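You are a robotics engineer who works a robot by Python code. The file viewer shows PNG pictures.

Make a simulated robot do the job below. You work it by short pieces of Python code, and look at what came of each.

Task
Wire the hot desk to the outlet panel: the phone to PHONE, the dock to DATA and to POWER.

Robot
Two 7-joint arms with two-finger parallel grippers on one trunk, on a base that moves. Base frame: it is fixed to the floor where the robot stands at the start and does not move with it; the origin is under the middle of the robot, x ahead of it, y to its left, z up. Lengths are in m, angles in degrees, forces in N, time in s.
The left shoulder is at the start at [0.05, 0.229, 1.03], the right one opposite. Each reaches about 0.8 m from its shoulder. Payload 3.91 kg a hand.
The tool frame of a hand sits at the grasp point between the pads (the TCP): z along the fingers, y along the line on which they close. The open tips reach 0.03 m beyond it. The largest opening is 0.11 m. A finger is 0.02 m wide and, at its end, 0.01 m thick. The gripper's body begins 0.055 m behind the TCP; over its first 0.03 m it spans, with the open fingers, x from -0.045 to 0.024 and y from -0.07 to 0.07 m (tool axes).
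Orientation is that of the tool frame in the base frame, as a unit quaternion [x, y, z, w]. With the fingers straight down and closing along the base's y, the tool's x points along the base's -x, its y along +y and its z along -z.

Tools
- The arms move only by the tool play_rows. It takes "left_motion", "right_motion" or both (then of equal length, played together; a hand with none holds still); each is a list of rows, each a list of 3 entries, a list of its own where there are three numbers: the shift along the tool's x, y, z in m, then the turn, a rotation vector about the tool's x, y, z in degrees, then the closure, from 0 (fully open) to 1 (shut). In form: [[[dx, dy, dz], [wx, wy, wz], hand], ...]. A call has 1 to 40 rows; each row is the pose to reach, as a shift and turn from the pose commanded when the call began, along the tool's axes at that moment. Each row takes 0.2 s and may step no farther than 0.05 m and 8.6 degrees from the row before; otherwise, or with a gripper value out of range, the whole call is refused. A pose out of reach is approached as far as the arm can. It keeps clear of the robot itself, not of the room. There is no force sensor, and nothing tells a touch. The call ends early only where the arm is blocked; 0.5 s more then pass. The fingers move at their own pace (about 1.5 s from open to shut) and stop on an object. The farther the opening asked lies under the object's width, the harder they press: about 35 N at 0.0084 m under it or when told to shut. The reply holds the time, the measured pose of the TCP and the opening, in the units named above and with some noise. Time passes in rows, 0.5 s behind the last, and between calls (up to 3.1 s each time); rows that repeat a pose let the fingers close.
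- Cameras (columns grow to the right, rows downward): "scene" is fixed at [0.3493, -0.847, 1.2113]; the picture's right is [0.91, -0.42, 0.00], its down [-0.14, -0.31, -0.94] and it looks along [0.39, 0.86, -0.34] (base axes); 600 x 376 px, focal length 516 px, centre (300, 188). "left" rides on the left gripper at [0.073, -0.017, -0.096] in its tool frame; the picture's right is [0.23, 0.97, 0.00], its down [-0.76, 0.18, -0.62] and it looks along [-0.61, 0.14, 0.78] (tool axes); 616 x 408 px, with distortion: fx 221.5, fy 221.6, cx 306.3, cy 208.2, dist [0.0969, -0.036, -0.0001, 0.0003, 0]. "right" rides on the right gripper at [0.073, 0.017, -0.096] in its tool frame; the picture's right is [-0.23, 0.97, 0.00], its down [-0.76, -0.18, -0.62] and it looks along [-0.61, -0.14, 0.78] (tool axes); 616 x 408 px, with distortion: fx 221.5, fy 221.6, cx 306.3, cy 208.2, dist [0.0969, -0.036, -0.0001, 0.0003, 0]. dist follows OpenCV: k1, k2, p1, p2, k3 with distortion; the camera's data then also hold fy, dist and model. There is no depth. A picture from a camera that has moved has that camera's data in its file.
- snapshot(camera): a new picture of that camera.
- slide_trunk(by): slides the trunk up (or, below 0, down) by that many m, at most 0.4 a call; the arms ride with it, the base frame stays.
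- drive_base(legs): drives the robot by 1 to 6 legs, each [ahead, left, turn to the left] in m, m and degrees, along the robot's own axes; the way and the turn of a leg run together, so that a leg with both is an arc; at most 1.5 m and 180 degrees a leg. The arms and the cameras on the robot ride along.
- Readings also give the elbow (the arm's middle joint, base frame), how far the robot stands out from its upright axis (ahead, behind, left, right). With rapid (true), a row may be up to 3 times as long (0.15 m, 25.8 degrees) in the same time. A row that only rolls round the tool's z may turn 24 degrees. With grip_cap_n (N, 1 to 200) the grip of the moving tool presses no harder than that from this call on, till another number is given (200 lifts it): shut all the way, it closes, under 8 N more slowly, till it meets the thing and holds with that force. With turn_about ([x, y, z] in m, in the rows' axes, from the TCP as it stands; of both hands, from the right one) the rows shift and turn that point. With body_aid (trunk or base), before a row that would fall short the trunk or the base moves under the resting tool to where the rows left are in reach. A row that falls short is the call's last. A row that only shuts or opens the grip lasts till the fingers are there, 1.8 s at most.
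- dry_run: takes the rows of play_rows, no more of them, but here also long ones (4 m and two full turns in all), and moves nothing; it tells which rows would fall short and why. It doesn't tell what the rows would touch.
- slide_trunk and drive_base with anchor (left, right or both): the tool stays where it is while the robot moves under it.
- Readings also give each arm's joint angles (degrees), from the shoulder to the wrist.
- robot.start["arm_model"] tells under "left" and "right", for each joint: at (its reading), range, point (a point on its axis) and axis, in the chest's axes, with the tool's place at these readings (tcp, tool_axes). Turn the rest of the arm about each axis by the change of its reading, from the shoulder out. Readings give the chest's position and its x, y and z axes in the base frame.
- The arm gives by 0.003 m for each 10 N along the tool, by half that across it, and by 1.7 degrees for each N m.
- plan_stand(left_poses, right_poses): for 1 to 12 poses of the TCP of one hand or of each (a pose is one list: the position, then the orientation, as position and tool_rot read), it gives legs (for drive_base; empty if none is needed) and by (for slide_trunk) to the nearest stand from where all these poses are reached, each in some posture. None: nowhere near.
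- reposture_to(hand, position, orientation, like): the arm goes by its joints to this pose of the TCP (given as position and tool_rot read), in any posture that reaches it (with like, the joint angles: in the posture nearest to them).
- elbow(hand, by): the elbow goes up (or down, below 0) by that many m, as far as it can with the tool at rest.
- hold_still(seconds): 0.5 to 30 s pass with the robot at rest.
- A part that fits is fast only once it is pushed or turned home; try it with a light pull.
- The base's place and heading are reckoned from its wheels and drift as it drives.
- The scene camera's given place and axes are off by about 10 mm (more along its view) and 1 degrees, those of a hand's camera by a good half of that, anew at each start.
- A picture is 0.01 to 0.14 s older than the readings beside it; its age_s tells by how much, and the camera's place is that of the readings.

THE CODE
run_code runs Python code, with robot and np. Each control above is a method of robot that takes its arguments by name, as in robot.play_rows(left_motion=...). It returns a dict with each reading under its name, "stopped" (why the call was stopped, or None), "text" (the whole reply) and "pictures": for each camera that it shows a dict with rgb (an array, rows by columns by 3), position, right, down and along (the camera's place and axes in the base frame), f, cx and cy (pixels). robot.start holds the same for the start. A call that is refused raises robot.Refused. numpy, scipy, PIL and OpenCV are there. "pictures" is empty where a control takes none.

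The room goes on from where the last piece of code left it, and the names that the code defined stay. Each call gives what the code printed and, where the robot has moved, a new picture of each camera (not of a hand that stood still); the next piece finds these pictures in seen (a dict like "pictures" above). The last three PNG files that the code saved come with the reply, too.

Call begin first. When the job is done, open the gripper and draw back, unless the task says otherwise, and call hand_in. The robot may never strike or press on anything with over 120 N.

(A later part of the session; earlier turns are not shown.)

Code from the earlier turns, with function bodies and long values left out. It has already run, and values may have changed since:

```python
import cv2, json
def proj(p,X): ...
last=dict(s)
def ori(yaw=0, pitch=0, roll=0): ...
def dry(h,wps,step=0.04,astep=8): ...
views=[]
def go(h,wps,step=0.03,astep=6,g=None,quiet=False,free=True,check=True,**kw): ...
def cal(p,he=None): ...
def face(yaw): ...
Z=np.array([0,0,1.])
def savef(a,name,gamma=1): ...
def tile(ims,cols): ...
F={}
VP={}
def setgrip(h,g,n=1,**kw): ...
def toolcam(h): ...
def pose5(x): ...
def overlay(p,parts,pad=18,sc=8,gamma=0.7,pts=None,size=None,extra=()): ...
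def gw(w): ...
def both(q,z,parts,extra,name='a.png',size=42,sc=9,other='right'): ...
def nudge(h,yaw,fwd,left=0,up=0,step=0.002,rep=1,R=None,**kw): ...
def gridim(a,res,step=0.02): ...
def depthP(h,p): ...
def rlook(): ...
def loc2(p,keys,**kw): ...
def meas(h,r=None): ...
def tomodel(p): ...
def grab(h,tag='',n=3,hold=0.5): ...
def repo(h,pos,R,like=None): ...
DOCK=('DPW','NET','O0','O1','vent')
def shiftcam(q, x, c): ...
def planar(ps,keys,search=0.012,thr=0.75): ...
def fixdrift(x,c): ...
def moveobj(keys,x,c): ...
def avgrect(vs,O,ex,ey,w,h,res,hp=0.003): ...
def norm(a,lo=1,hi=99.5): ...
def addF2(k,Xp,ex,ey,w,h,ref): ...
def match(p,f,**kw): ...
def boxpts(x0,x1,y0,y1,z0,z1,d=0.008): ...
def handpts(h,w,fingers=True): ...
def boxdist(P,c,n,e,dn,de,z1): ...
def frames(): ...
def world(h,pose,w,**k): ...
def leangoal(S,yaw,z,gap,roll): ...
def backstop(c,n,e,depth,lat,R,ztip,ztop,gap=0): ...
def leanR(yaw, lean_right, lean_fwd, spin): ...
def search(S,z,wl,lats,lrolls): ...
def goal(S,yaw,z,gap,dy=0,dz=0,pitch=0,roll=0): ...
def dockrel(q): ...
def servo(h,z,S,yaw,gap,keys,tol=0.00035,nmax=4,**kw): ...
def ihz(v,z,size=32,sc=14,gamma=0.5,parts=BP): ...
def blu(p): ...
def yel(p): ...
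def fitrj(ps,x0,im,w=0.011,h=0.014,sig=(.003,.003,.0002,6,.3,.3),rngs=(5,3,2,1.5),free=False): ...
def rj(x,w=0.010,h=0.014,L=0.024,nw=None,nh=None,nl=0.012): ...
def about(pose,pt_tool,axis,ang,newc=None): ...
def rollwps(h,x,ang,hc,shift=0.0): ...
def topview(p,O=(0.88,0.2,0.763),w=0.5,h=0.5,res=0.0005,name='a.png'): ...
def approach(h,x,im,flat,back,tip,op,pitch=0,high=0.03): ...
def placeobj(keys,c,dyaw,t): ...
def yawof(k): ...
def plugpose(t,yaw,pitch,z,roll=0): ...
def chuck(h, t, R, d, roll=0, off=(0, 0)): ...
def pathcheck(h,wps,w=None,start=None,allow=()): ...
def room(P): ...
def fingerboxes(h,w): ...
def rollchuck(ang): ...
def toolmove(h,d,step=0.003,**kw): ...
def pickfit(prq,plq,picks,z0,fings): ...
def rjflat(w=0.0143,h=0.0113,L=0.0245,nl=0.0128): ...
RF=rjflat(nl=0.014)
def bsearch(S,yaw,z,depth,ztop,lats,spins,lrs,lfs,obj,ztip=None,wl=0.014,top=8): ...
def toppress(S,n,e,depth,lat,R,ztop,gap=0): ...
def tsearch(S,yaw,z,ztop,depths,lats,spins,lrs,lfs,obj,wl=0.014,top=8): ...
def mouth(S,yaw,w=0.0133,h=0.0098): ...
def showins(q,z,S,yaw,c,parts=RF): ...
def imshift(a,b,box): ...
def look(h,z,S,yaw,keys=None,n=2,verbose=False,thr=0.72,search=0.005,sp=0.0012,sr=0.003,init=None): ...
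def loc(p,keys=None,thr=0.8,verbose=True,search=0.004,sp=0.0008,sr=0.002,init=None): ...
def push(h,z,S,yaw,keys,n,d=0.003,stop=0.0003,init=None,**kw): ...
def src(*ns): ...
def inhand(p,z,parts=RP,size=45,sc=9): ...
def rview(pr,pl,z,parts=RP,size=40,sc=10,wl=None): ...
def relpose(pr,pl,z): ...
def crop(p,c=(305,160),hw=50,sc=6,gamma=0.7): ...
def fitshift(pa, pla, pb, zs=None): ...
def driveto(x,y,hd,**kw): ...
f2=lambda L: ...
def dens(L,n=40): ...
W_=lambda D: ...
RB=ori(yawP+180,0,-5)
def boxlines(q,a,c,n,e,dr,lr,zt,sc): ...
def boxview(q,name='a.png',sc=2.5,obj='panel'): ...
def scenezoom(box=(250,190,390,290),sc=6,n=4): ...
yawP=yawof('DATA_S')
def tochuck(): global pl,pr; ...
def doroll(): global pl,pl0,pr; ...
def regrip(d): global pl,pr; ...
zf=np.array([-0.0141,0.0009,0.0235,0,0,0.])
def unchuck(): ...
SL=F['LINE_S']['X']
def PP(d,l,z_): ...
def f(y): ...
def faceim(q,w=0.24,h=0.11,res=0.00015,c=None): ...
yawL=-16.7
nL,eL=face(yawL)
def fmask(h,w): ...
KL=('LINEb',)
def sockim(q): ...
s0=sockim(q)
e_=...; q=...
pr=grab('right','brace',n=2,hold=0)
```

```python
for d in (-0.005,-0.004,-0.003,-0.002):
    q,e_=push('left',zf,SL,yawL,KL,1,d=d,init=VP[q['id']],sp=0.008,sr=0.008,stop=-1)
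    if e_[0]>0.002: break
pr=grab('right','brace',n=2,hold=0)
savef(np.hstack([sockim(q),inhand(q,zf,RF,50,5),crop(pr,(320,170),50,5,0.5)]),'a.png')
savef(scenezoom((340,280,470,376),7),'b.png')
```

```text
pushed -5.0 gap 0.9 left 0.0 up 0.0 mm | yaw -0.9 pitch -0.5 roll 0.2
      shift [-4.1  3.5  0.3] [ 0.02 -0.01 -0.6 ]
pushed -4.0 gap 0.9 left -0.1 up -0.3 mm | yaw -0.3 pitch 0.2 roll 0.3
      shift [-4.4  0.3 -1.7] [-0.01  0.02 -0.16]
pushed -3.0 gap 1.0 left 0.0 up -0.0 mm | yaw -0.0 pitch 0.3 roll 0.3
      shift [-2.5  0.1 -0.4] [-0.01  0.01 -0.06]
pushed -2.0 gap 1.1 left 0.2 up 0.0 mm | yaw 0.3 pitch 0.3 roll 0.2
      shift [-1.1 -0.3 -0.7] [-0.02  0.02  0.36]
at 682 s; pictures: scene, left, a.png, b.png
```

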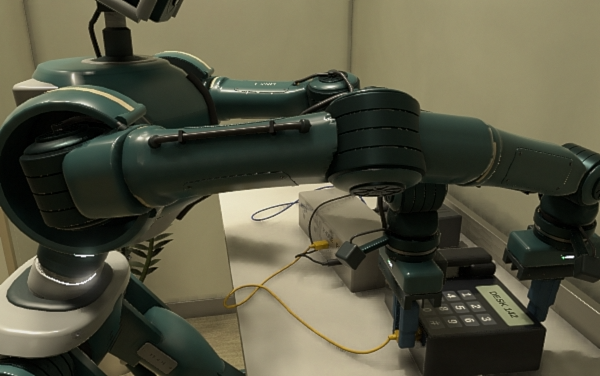

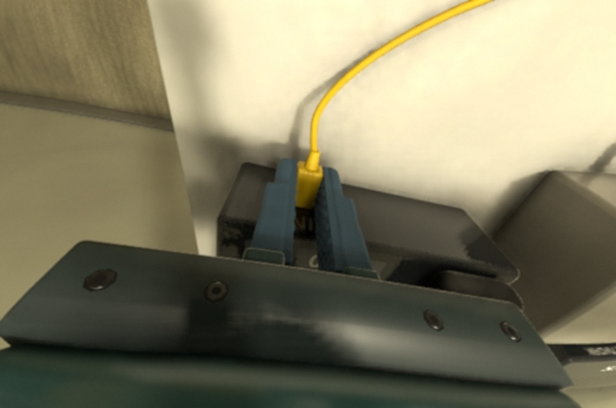

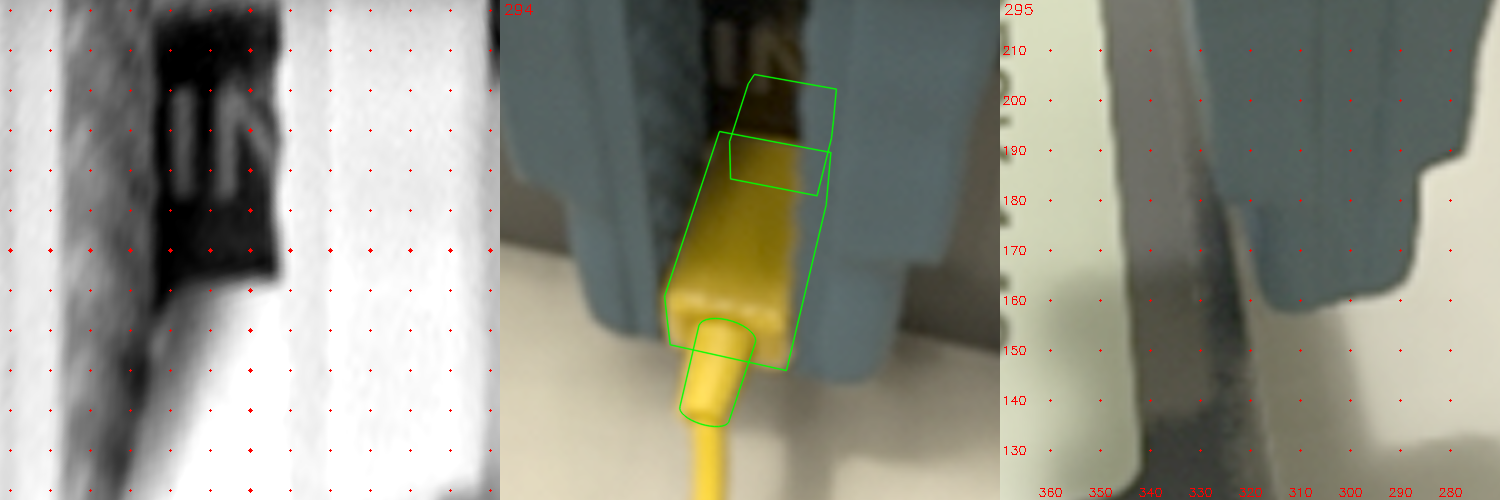

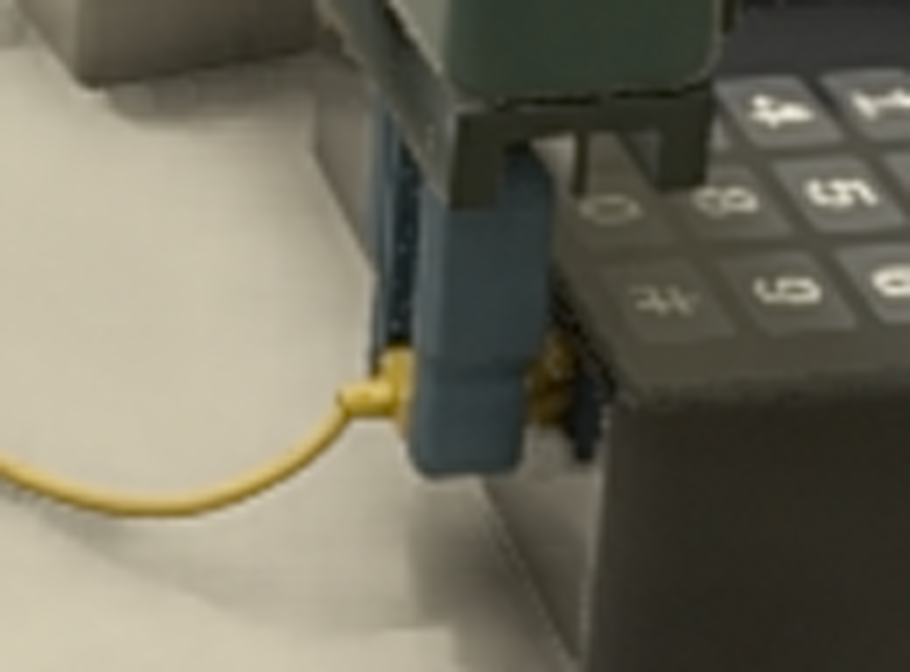

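```python
nudge('left',yawL,0.002,quiet=True,check=False)
setgrip('left',gw(0.028))
nudge('left',yawL,-0.004,0,0.04,step=0.008)
nudge('right',yawL,0.004,0,0.0,step=0.004);nudge('right',yawL,0,0,0.08,step=0.02)
wps=[goal(SL,yawL,zf,0.035,dy=0.04,dz=0.06),goal(SL,yawL,zf,0.05,dy=0.075,dz=0.04)];pathcheck('left',wps);go('left',wps,step=0.02)
p1=grab('left','phone',n=3)
savef(np.hstack([crop(p1,(215,205),50,8,0.6),cv2.resize(scenezoom((365,300,445,370),10),(914,800))]),'a.png')
```

```text
left width 0.0278 None
left asked [-3.8  1.1 40. ] got [-3.3  1.3 41.4] rot [0. 0. 0.] w 0.0278
right asked [ 3.8 -1.1  0. ] got [ 2.2 -2.3  0.9] rot [0.02 0.16 0.01] w 0.0
right asked [ 0.  0. 80.] got [ 0.3  1.4 80. ] rot [-0.02 -0.16 -0.01] w 0.0
{'phone': 0.013}
left t 688.4 pos [ 0.6831 -0.292   0.8627] err mm [-1.3  0.4 -0. ] rot err [ 0.3 -0.2  0. ] w 0.0278 J [102.1, -1.7, -100.6, 93.0, -78.3, 79.0, -79.8]
at 689 s; pictures: scene, right, left, a.png
```

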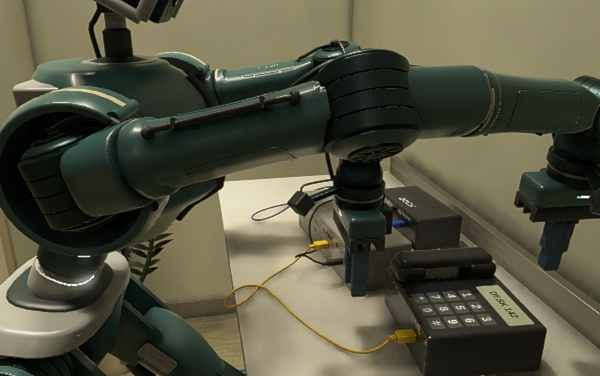

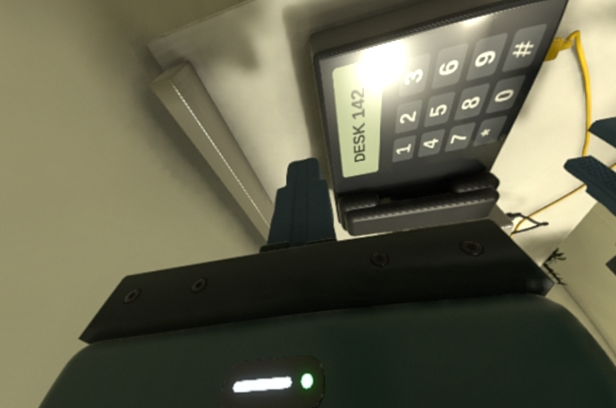

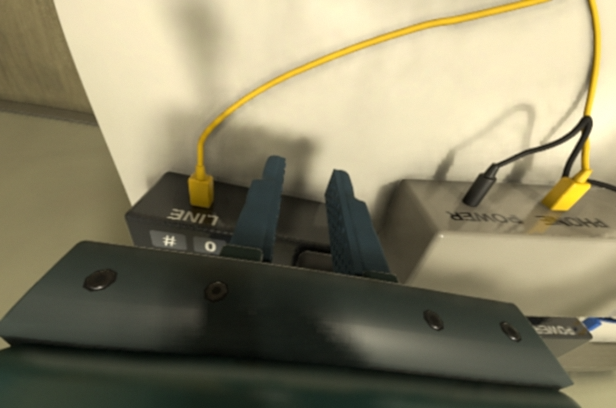

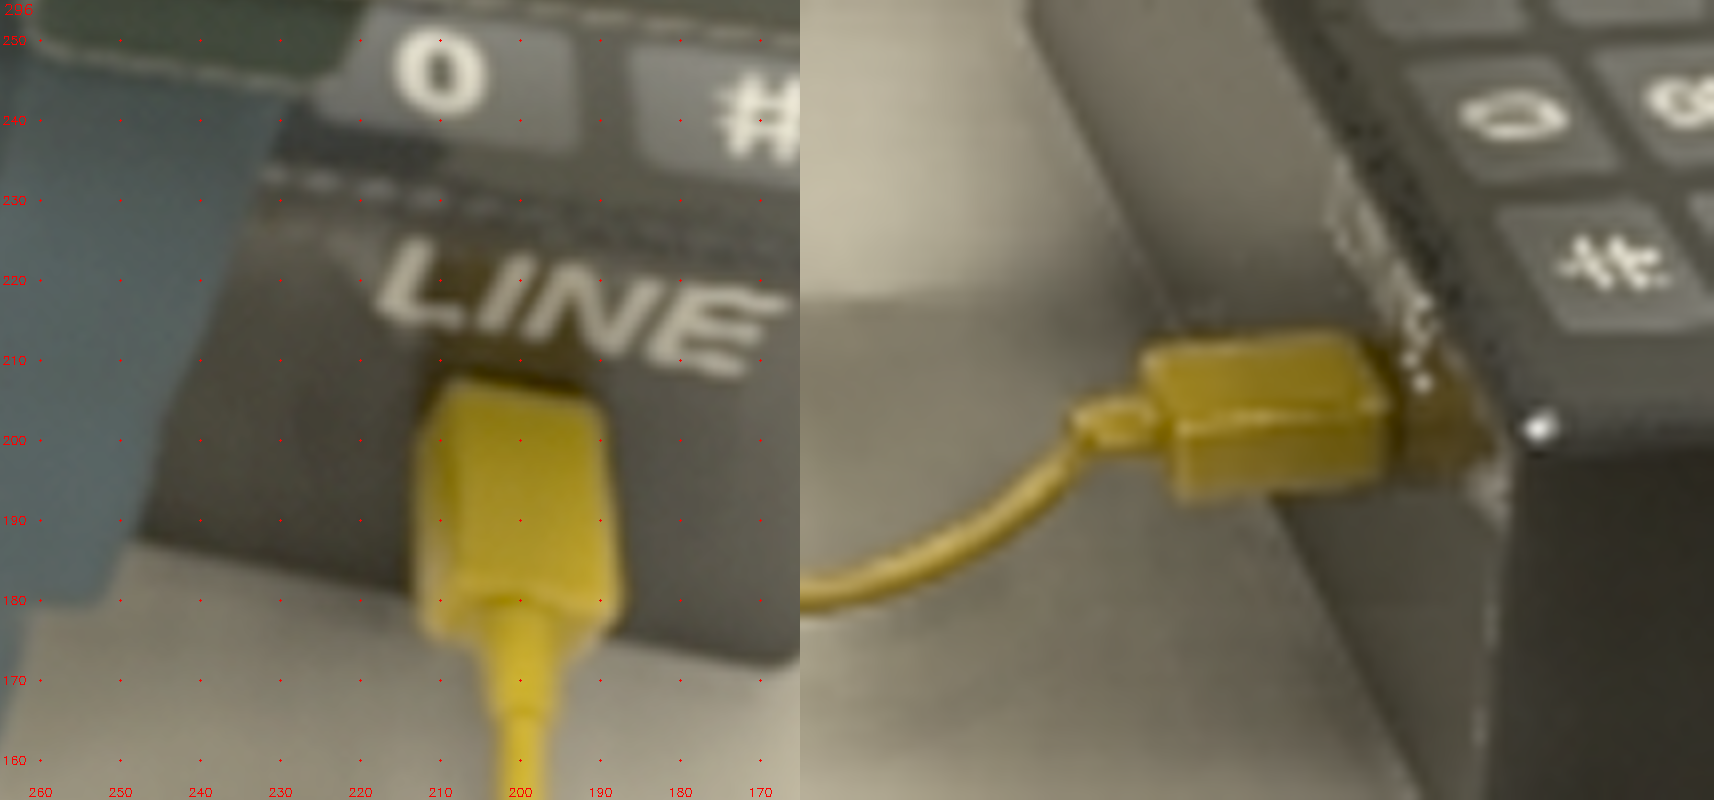

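```python
wps=[(np.array([0.69,-0.22,0.95]),ori(-25,0)),(np.array([0.73,-0.08,0.97]),ori(-25,0))];pathcheck('left',wps);go('left',wps,step=0.03)
RV=ori(yawL+90,0,0);cp=RV.apply(toolcam('right')['position']);print(cp@nL,cp@eL)
T_=SL+nL*(-0.003-cp@nL)-eL*0.005;T_[2]=0.885
P=meas('right');wps=[(P[0]+Z*0.02-nL*0.08,RV),(T_+Z*0.04,RV),(T_,RV)];pathcheck('right',wps);go('right',wps,step=0.025)
pr=grab('right','chk',n=4);qr=loc(pr,keys=('key',),search=0.006,sp=0.003,sr=0.006)
u=proj(qr,SL-nL*0.01)[0];print(u,(qr['position']-SL)@nL)
savef(np.hstack([crop(pr,(int(u[0]),int(u[1])),40,10,0.6),overlay(qr,[SL+pose5([0,0,0,yawL,0,0])[1].apply(P) for P in RF[1:]],size=40,sc=10,gamma=0.6)]),'a.png')
```

```text
left t 691.1 pos [ 0.7314 -0.08    0.9694] err mm [ 1.4 -0.  -0.6] rot err [-0.4 -0.  -0.3] w 0.0278 J [112.7, 41.0, -89.9, 127.0, -67.5, 91.4, -94.3]
-0.01864424238105351 0.07245565562920857
{'phone': 0.027}
right t 693.5 pos [ 0.7414 -0.3829  0.8822] err mm [ 0.5 -1.4 -2.8] rot err [0.4 0.  0.3] w 0.0 J [122.8, 31.6, -128.5, 103.5, -65.3, 66.2, 139.0]
view 297 shift [ 0.61  0.86 -0.64] rot [-0.01  0.01  0.21] rms 0.082 ['key12', 'key13', 'key20', 'key21', 'key22', 'key23']
[334.3893 127.8487] -0.001416670002886799
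at 694 s; pictures: scene, right, left, a.png
```

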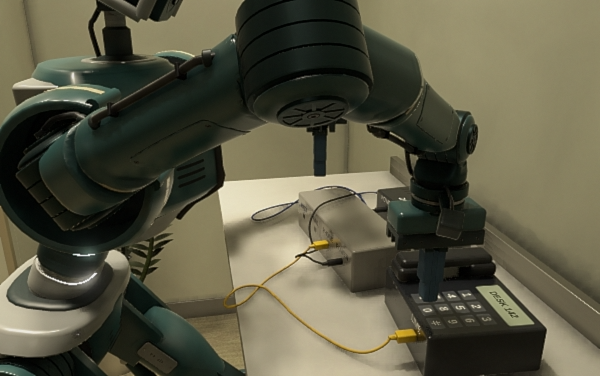

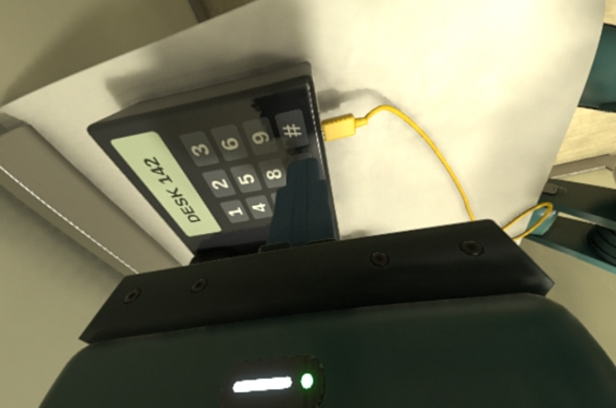

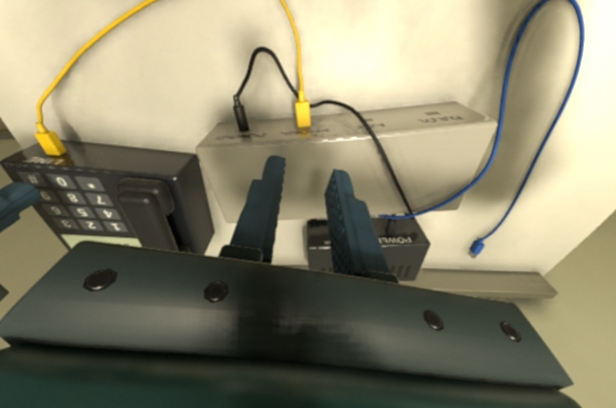

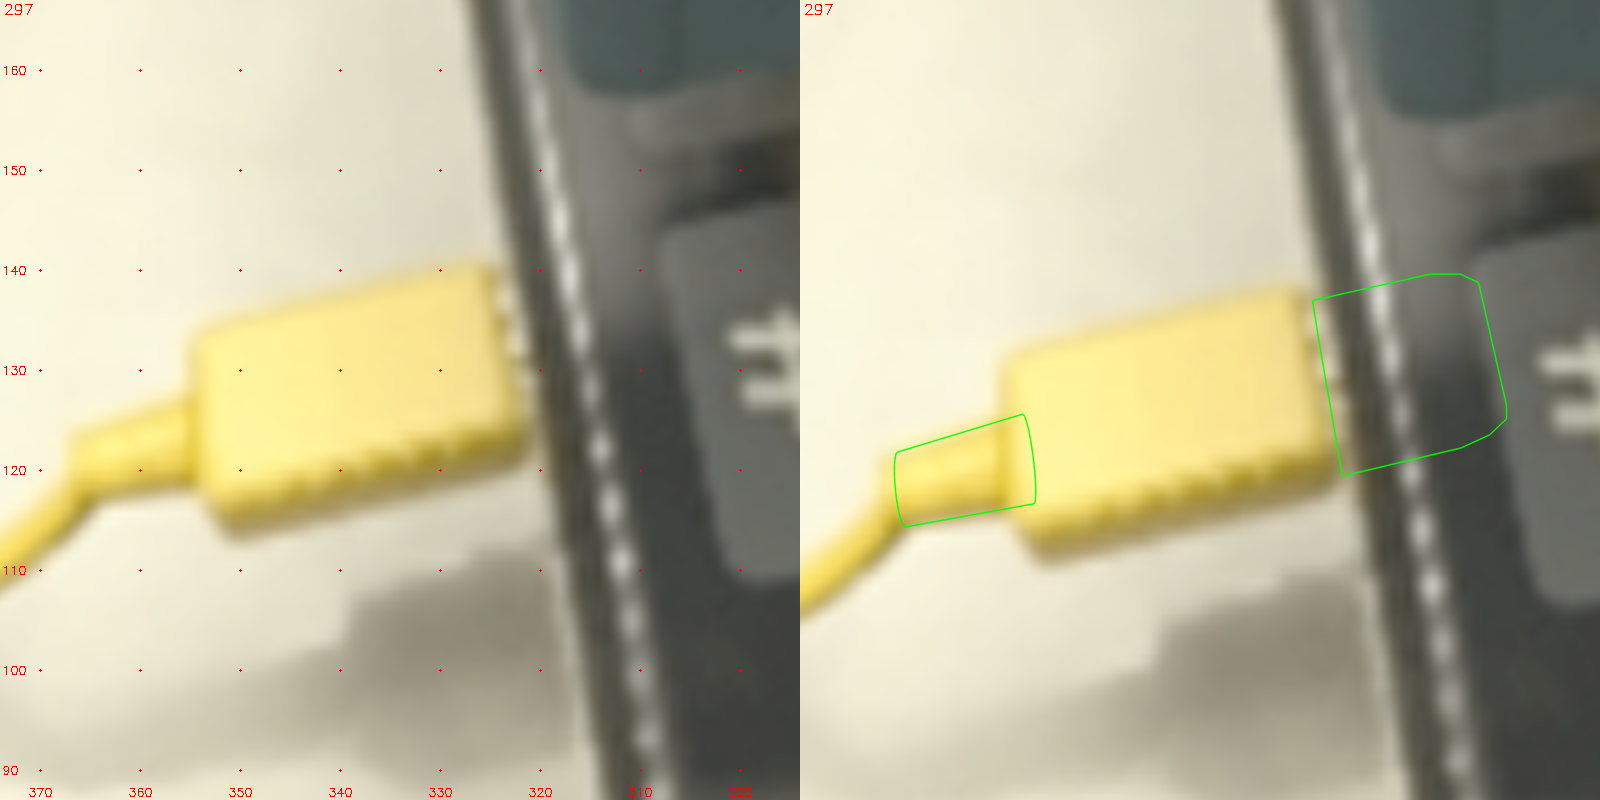

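```python
pLINE=pr
wps=[(np.array([0.78,0.16,0.97]),ori(-15,0))];pathcheck('left',wps);go('left',wps,step=0.03)
S=F['PHONE_S']['X'];n,e=face(yawP)
RV=ori(yawP+90,0,0);cp=RV.apply(toolcam('right')['position'])
T_=S+n*(-0.002-cp@n)-e*0.005;T_[2]=0.885
P=meas('right');wps=[(P[0]+Z*0.06,P[1]),(T_+Z*0.06,RV),(T_,RV)];pathcheck('right',wps);print(dry('right',wps))
go('right',wps,step=0.025)
pr=grab('right','chk',n=4);qr=cal(pr)
u=proj(qr,S-n*0.01)[0];print(u,(qr['position']-S)@n)
savef(np.hstack([crop(pLINE,(334,127),40,10,1.0),crop(pr,(int(u[0]),int(u[1])),40,10,1.0)]),'a.png')
```

```text
left t 696.3 pos [0.7786 0.1603 0.972 ] err mm [-1.4  0.3  2. ] rot err [ 0.1  0.2 -0.1] w 0.0278 J [113.9, 93.7, -85.1, 134.6, -69.9, 111.3, -125.9]
{'phone': 0.03}
{'panel': 0.017}
every row is in reach
right t 700.6 pos [ 0.764  -0.0802  0.8856] err mm [0.9 0.1 0.6] rot err [ 0.  0. -0.] w 0.0 J [121.5, -13.0, -113.9, 88.0, -54.3, 64.3, 158.6]
[333.7246 125.5083] -0.002870851142706113
at 701 s; pictures: scene, right, left, a.png
```

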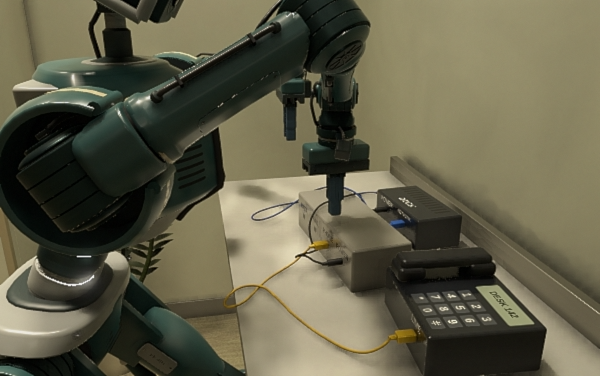

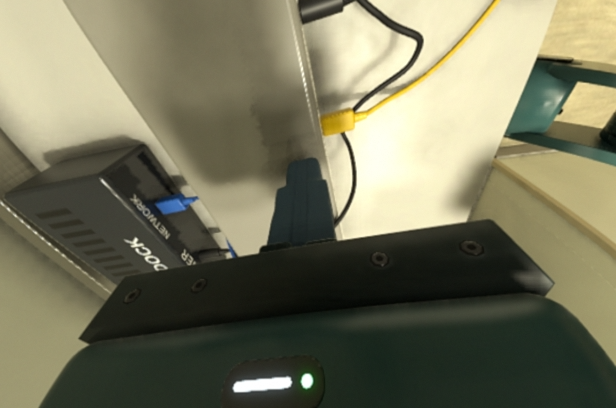

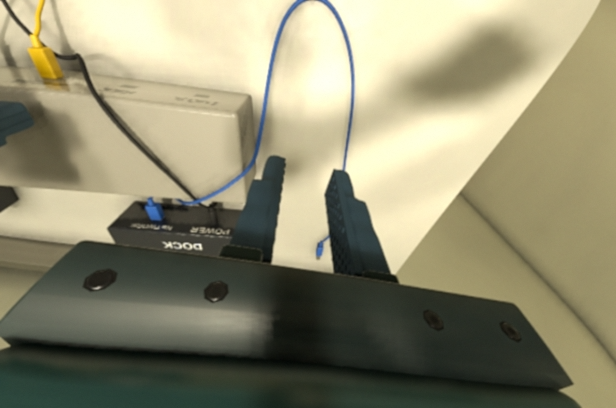

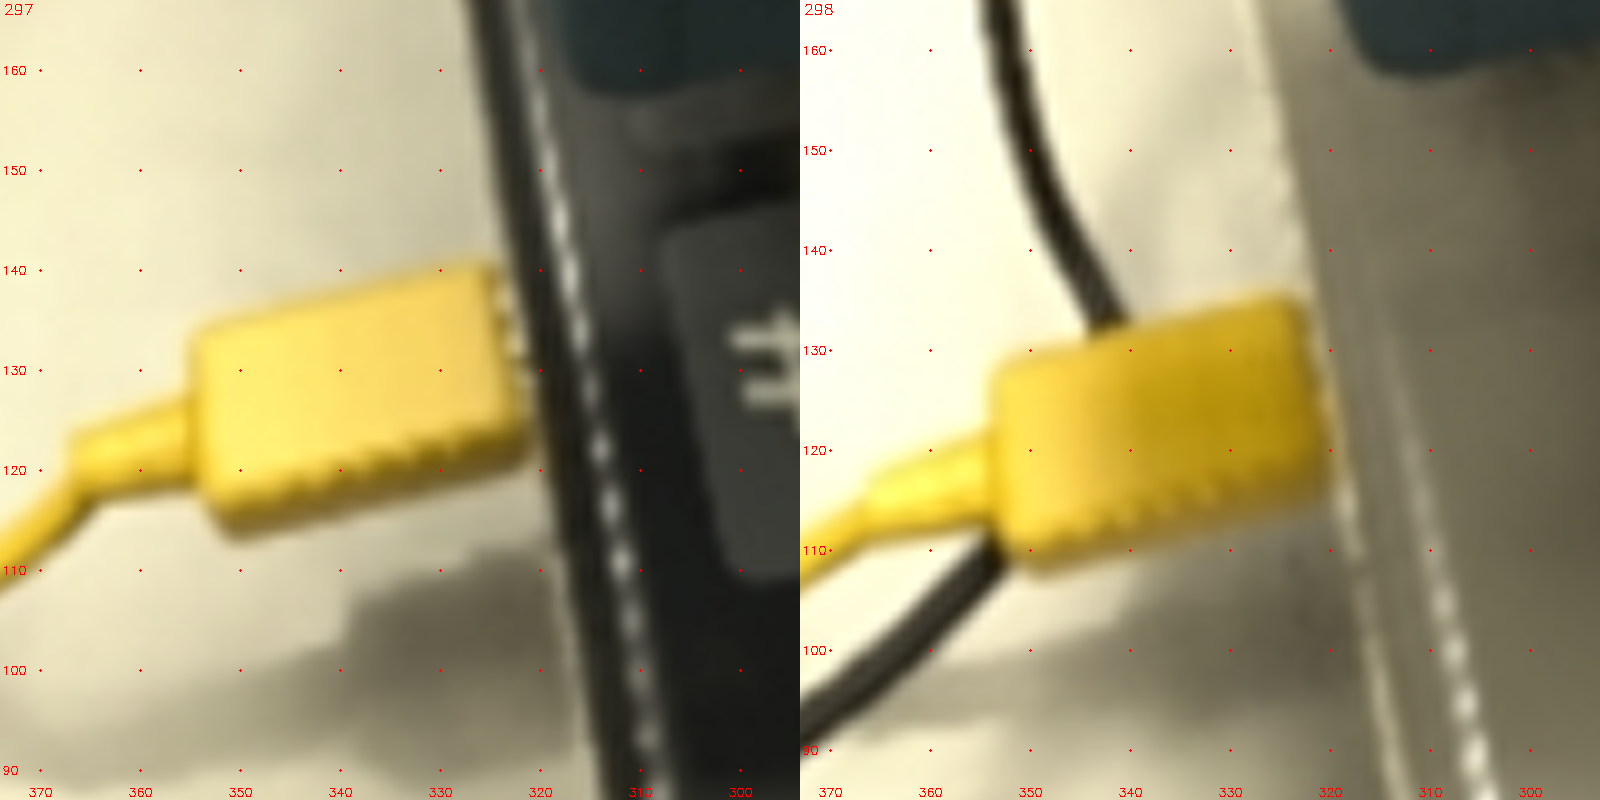

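```python
P=meas('right');wps=[(P[0]+Z*0.08,P[1]),(np.array([0.72,-0.34,0.99]),ori(152,0,-5))];pathcheck('right',wps);go('right',wps,step=0.03)
wps=[(np.array([0.81,0.0,0.97]),ori(-25,0))];pathcheck('left',wps);go('left',wps,step=0.03)
r=driveto(0.445,0.013,-4.1)
wps=[(np.array([0.85,-0.2,0.99]),RB)];pathcheck('right',wps);go('right',wps,step=0.03)
wps=[(np.array([0.87,0.12,0.92]),ori(-30,0))];pathcheck('left',wps);go('left',wps,step=0.03)
p2=grab('left','dock',n=2);pr=grab('right','dock',n=2,hold=0)
x,c=planar([p2,pr],DOCK,search=0.016)
topview(p2,O=(0.95,0.17,0.763),w=0.3,h=0.36,res=0.0004,name='a.png')
```

```text
{'panel': 0.026}
right t 704.5 pos [ 0.7184 -0.3404  0.9913] err mm [-1.6 -0.4  1.3] rot err [0.1 0.1 0.2] w 0.0 J [121.1, 38.3, -103.8, 107.0, -63.4, 84.4, 68.7]
left t 706.1 pos [ 0.811  -0.001   0.9701] err mm [ 1.  -1.   0.1] rot err [0.2 0.1 0. ] w 0.0278 J [112.0, 58.9, -91.6, 122.7, -71.0, 98.5, -115.3]
leg [ 0.01   0.083 20.7  ]
None [0.4275, 0.0256, -4.3]
left t 707.7 pos [0.7948 0.2267 0.9707] err mm [0. 0. 0.] rot err [0. 0. 0.] w 0.0278 J [112.0, 59.0, -91.6, 122.8, -71.0, 98.4, -115.3]
right t 707.7 pos [ 0.8295 -0.1234  0.9911] err mm [0. 0. 0.] rot err [0. 0. 0.] w 0.0 J [121.4, 38.1, -103.6, 106.7, -63.0, 84.8, 68.8]
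right t 708.7 pos [ 0.85   -0.2013  0.99  ] err mm [ 0.  -1.3 -0. ] rot err [ 0.2  0.1 -0.1] w 0.0 J [120.3, 47.7, -104.5, 103.4, -65.8, 89.3, 57.2]
left t 710.1 pos [0.8685 0.1199 0.92  ] err mm [-1.5 -0.1 -0. ] rot err [-0.1  0.1 -0.4] w 0.0278 J [102.7, 35.5, -93.8, 103.9, -79.0, 91.1, -138.8]
n 6 camera shift mm [-1.43 -6.85  0.45] yaw -0.76 med px 0.106
at 711 s; pictures: scene, right, left, a.png
```

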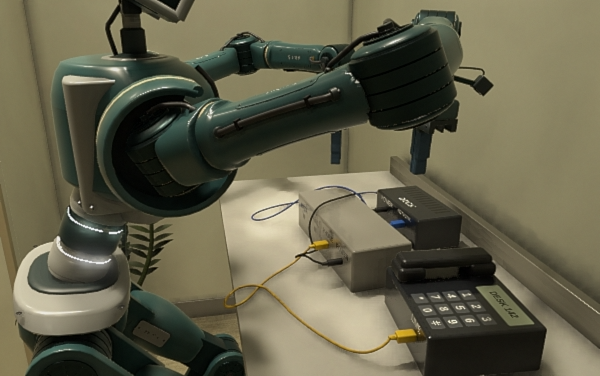

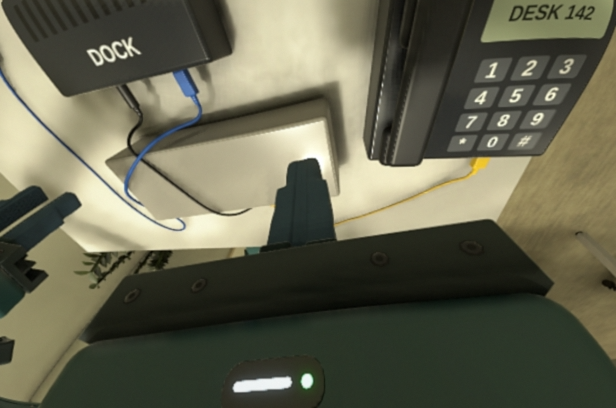

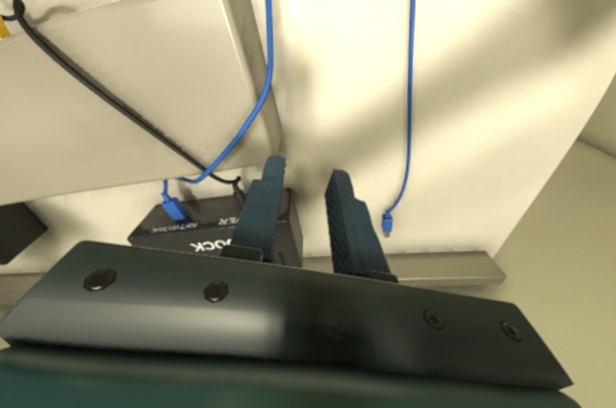

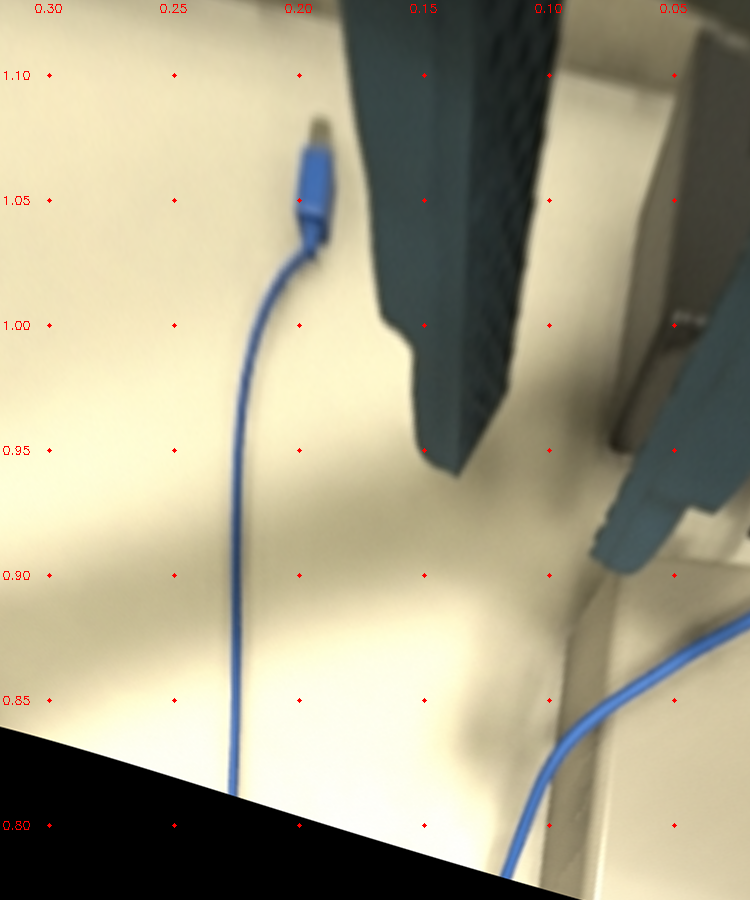

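```python
fixdrift(x,c)
wps=[(np.array([1.0,0.18,0.88]),ori(-5,0))];pathcheck('left',wps);go('left',wps,step=0.03)
x,z0=approach('left',[1.061,0.183,0.767,-5,0,0],blu,False,0.014,0.0015,0.026)
assert abs(z0[0]+0.014)<0.0015 and abs(z0[1]-0.0009)<0.0015 and abs(z0[2]-0.0245)<0.002
setgrip('left',1.0);assert 0.009<last['left_grip_width']<0.013
z=np.array([-0.0149,0.0009,0.0256,0,0,0.]);TR=np.array([0.81,0.08,0.95])
P=meas('left');wps=[(P[0]+np.array([-0.04,0.0,0.08]),P[1]),plugpose([0.90,0.18,0.95],-20,10,z),plugpose(TR,-55,25,z)]
pathcheck('left',wps);go('left',wps,step=0.02,astep=5)
pl=grab('left','tr',n=2)
savef(tile([inhand(pl,z),inhand(views[139],z)],2),'a.png');savef(scenezoom((200,120,420,320),5),'b.png')
```

```text
left t 712.8 pos [0.9987 0.1804 0.8795] err mm [-1.3  0.4 -0.5] rot err [ 0.2 -0.1  0.1] w 0.0278 J [97.1, 32.2, -97.6, 73.4, -83.4, 88.0, -139.9]
left width 0.0262 None
{'desk': 0.031}
left t 715.0 pos [1.0484 0.1836 0.8222] err mm [1.4 0.3 0.7] rot err [-0.4  0.4  0.1] w 0.0262 J [90.2, 23.4, -98.1, 53.0, -84.6, 83.8, -151.4]
plug [ 1.0612  0.183   0.7669 -7.0175  0.0082  0.3138] 0.204 74 move [ -1.4   0.6 -31.3] [ 0.3 -0.2 -2.1]
plug [ 1.0629  0.1816  0.767  -9.0934  0.0143  0.1737] 0.324 81 move [  0.6  -0.1 -13.3] [-0.   0.  -2.3]
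in tool [-0.014   0.0003  0.0248 -1.9667 -0.0278 -0.3712] 0.351 82
left width 0.0108 None
{'desk': 0.009}
left t 724.0 pos [0.7938 0.0991 0.9682] err mm [-1.5 -0.3  1.3] rot err [ 0.1  0.2 -0.3] w 0.0108 J [105.1, 50.7, -84.8, 131.4, -84.4, 74.9, -147.9]
at 725 s; pictures: scene, left, a.png, b.png
```

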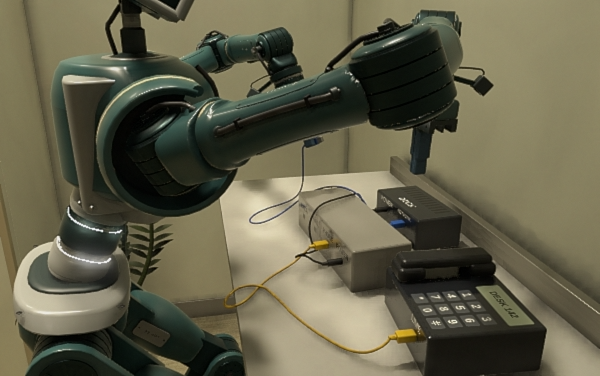

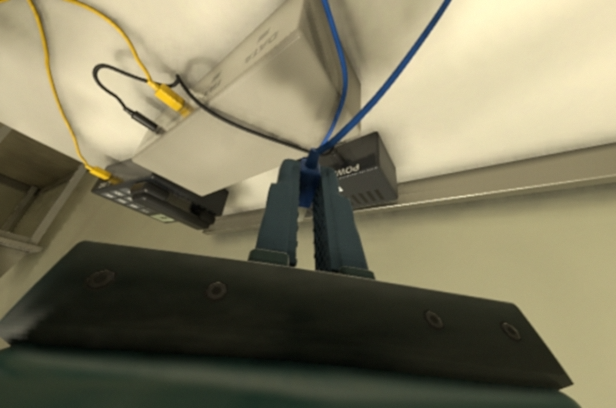

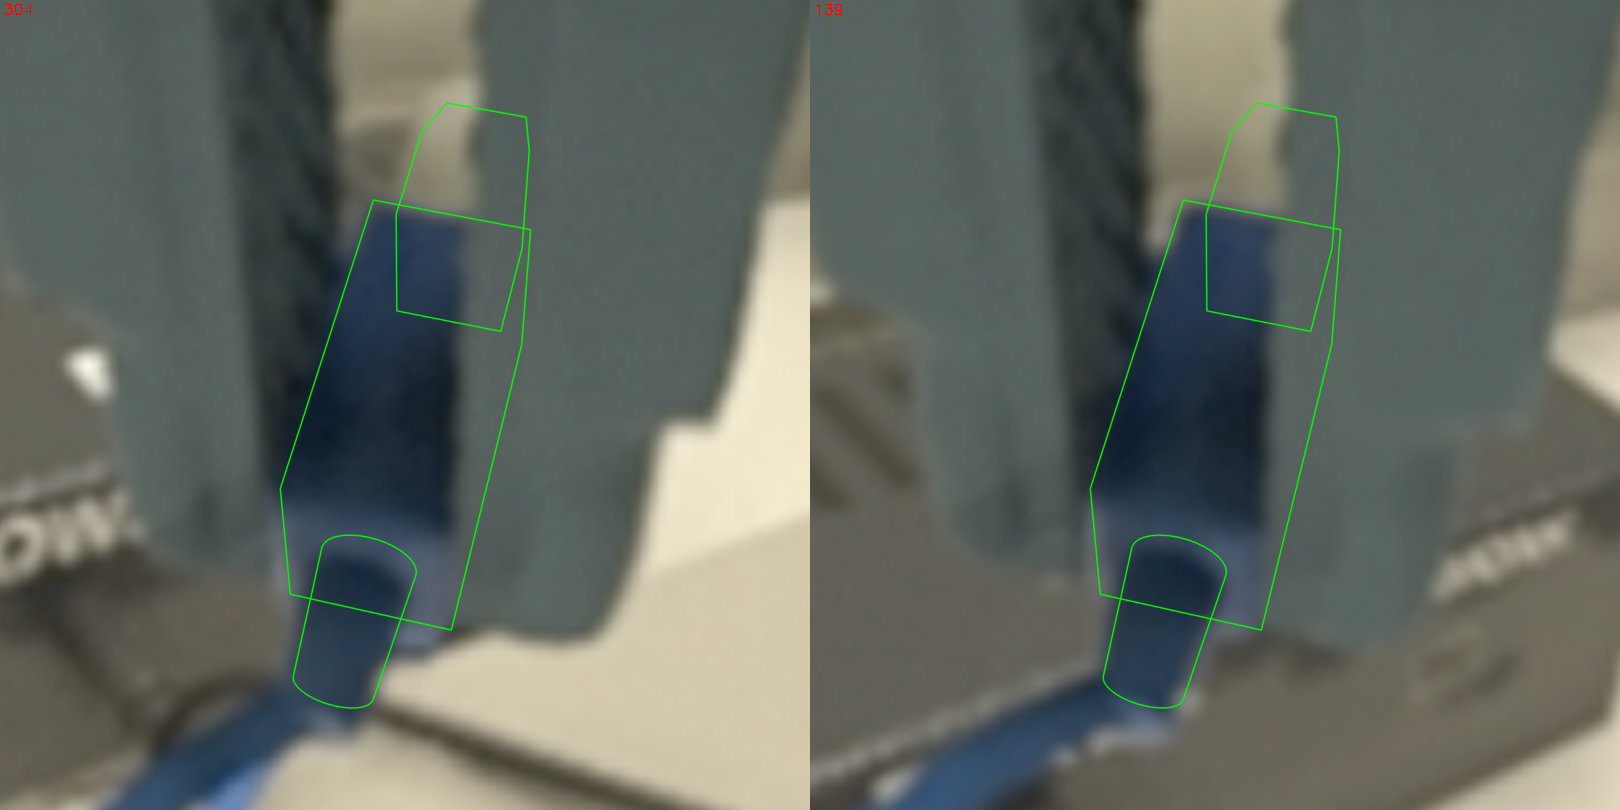

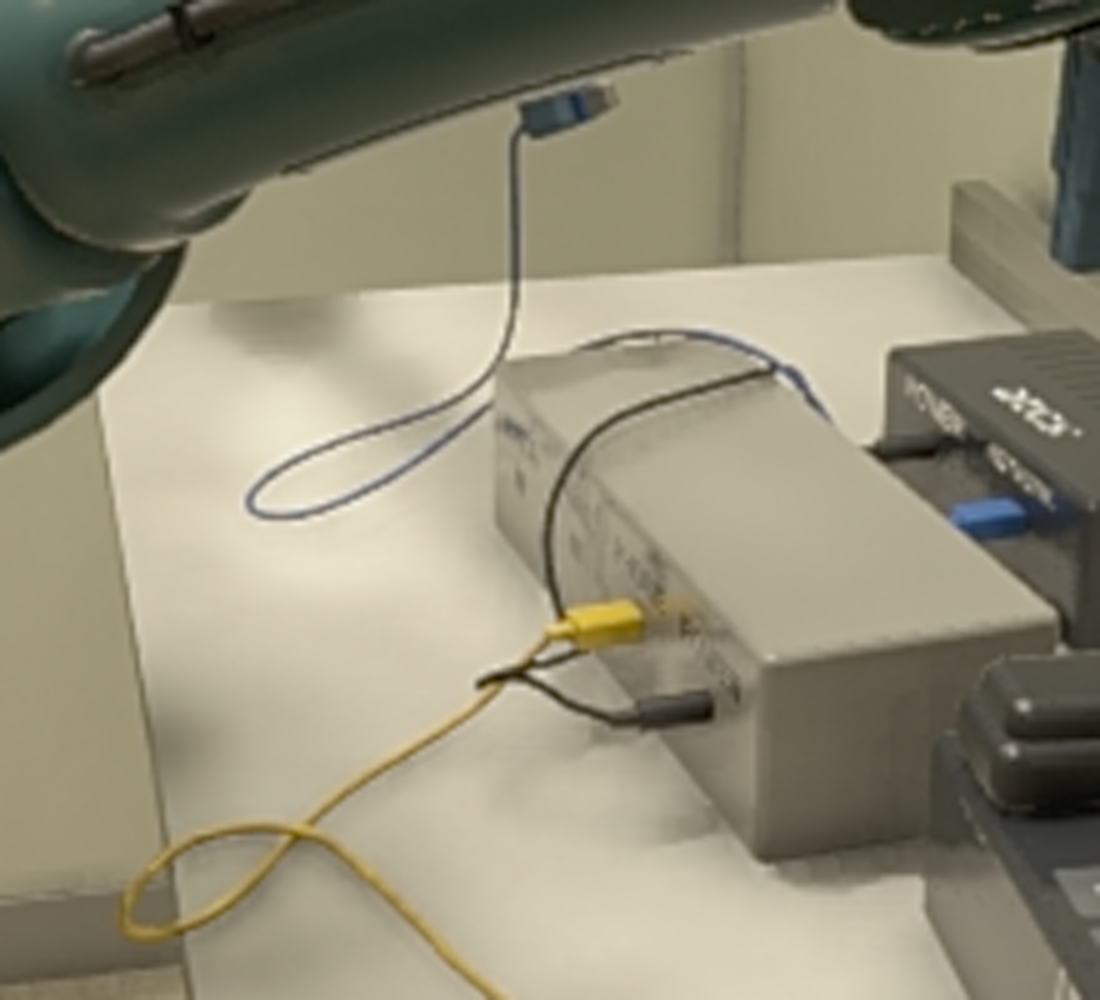

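```python
z=np.array([-0.0147,0.0009,0.0256,0,0,0.])
tochuck()
```

```text
right width 0.0296 None
{'hand': 0.03}
right t 729.0 pos [ 0.8309 -0.0836  1.0032] err mm [ 0.2 -0.3 -1. ] rot err [-0.3 -0.  -0. ] w 0.0296 J [89.3, 39.6, -82.0, 85.9, -26.8, 86.9, -19.8]
right t 732.7 pos [0.8588 0.0064 0.9938] err mm [-1.7  0.3  0.3] rot err [0.2 0.2 0.1] w 0.0296 J [82.0, 22.9, -71.6, 75.3, -37.8, 85.7, -73.6]
right t 733.8 pos [0.8378 0.0401 0.9743] err mm [ 0.7  0.5 -0.3] rot err [ 0.1  0.1 -0.1] w 0.0296 J [79.8, 21.2, -72.8, 80.7, -40.0, 79.3, -71.6]
[-3.3452 -0.0197 54.1597] (array([-1.5393, -1.1679,  1.1857]), np.float64(1.831158609081637)) [-1.2302  2.1025]
at 734 s; pictures: scene, right, a.png
```

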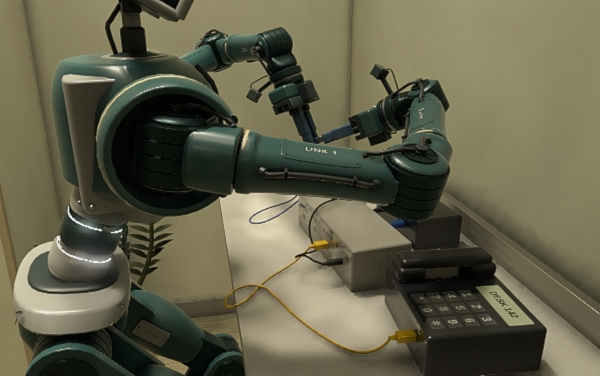

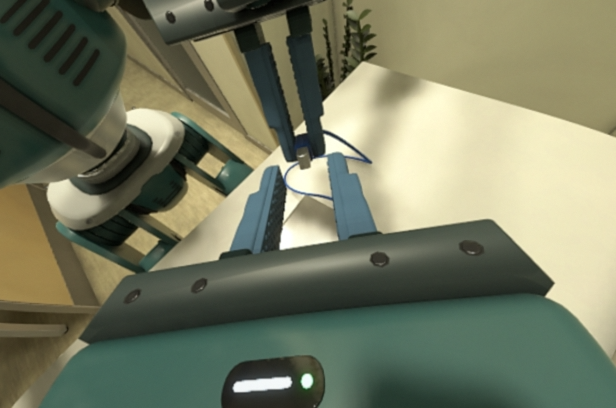

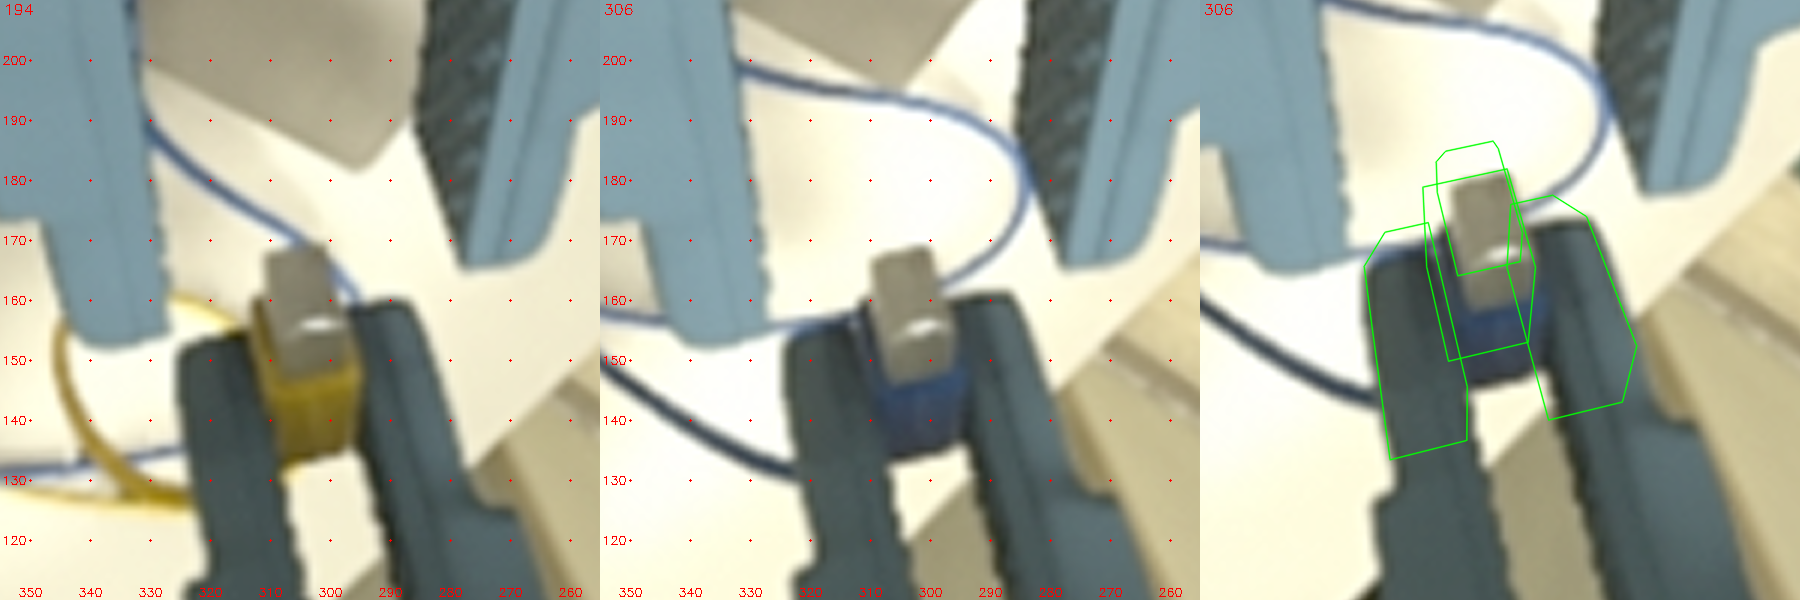

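```python
z=np.array([-0.0140,0.0009,0.0244,0,0,0.])
setgrip('right',gw(0.02))
toolmove('right',[0.0008,-0.0009,0.0232],step=0.006)
pl=grab('left','tr',n=2);pr=grab('right','tr',n=2,hold=0)
print(relpose(pr,pl,z)[0]*1e3,fitshift(views[196],views[195],pr),fitshift(views[144],views[145],pr))
savef(tile([crop(views[196]),crop(pr),crop(pl,(305,190))],3),'a.png')
```

```text
right width 0.0199 None
[-0.305   0.3952 33.2781] (array([-0.3336,  0.4105, -0.5626]), np.float64(0.8682140687644022)) (array([-3.8389, -0.1659,  3.023 ]), np.float64(1.120364417287277))
at 737 s; pictures: scene, right, a.png
```

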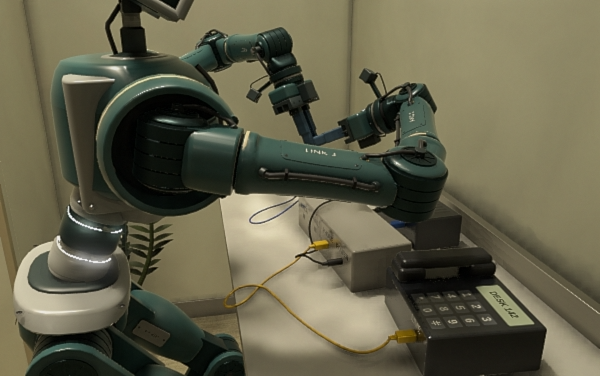

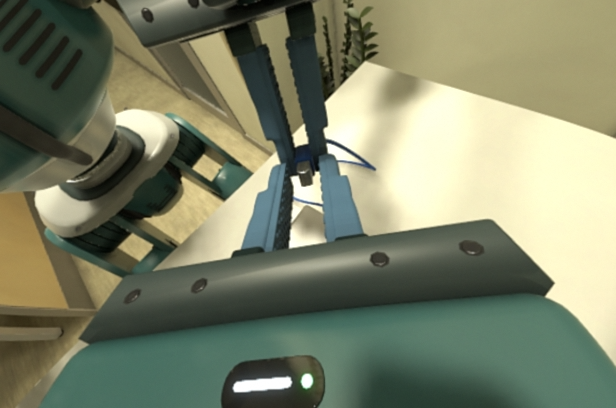

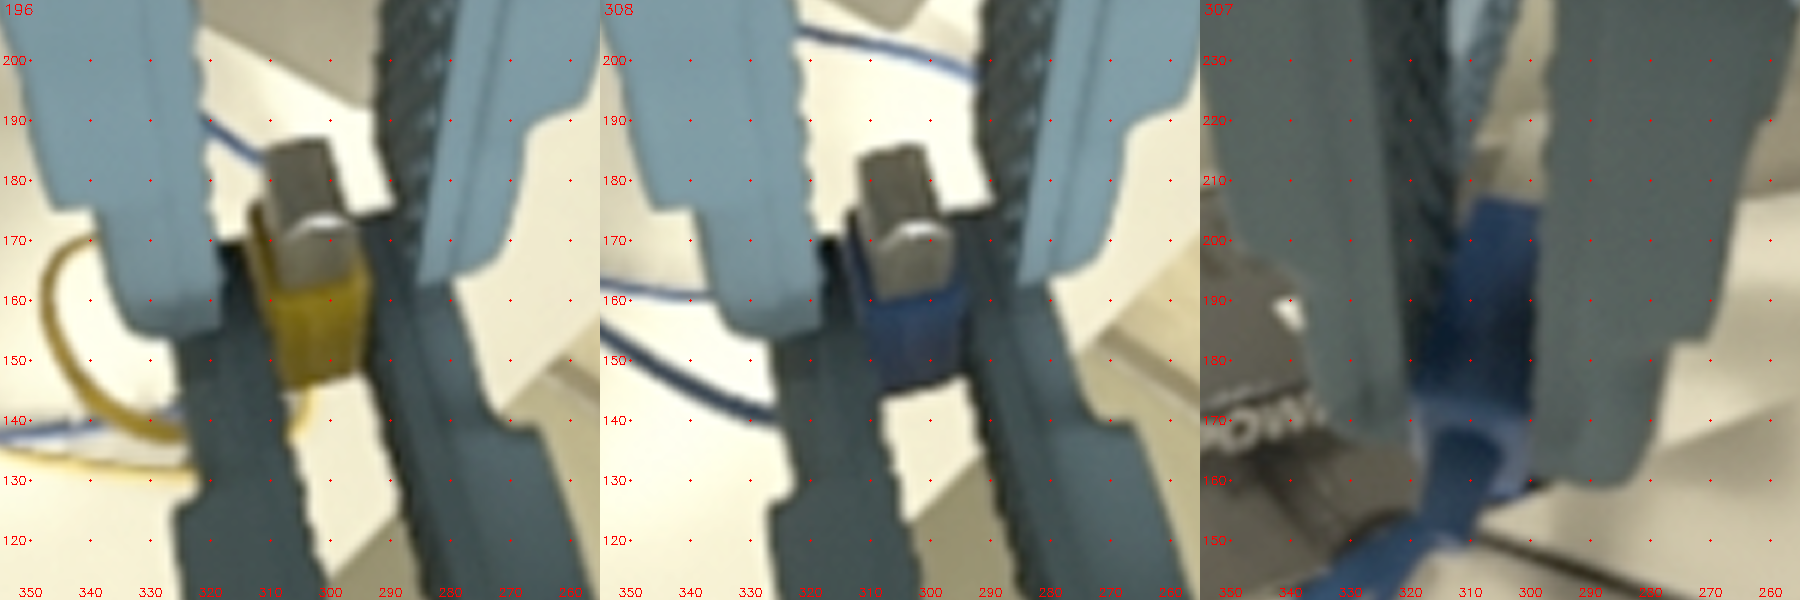

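```python
toolmove('right',[-0.0002,0.0002,0.0018],step=0.003)
doroll()
```

```text
right width 0.0067 None
left width 0.0278 None
right t 743.0 pos [0.825  0.0583 0.9652] err mm [ 0.7 -1.   0.5] rot err [-0.   0.4 -0. ] w 0.0067 J [91.0, 21.5, -92.1, 82.9, -25.0, 69.2, 8.7]
left image shift [1.3177 4.3824] right [2.1018 0.8042]
at 743 s; pictures: scene, right, left, a.png
```

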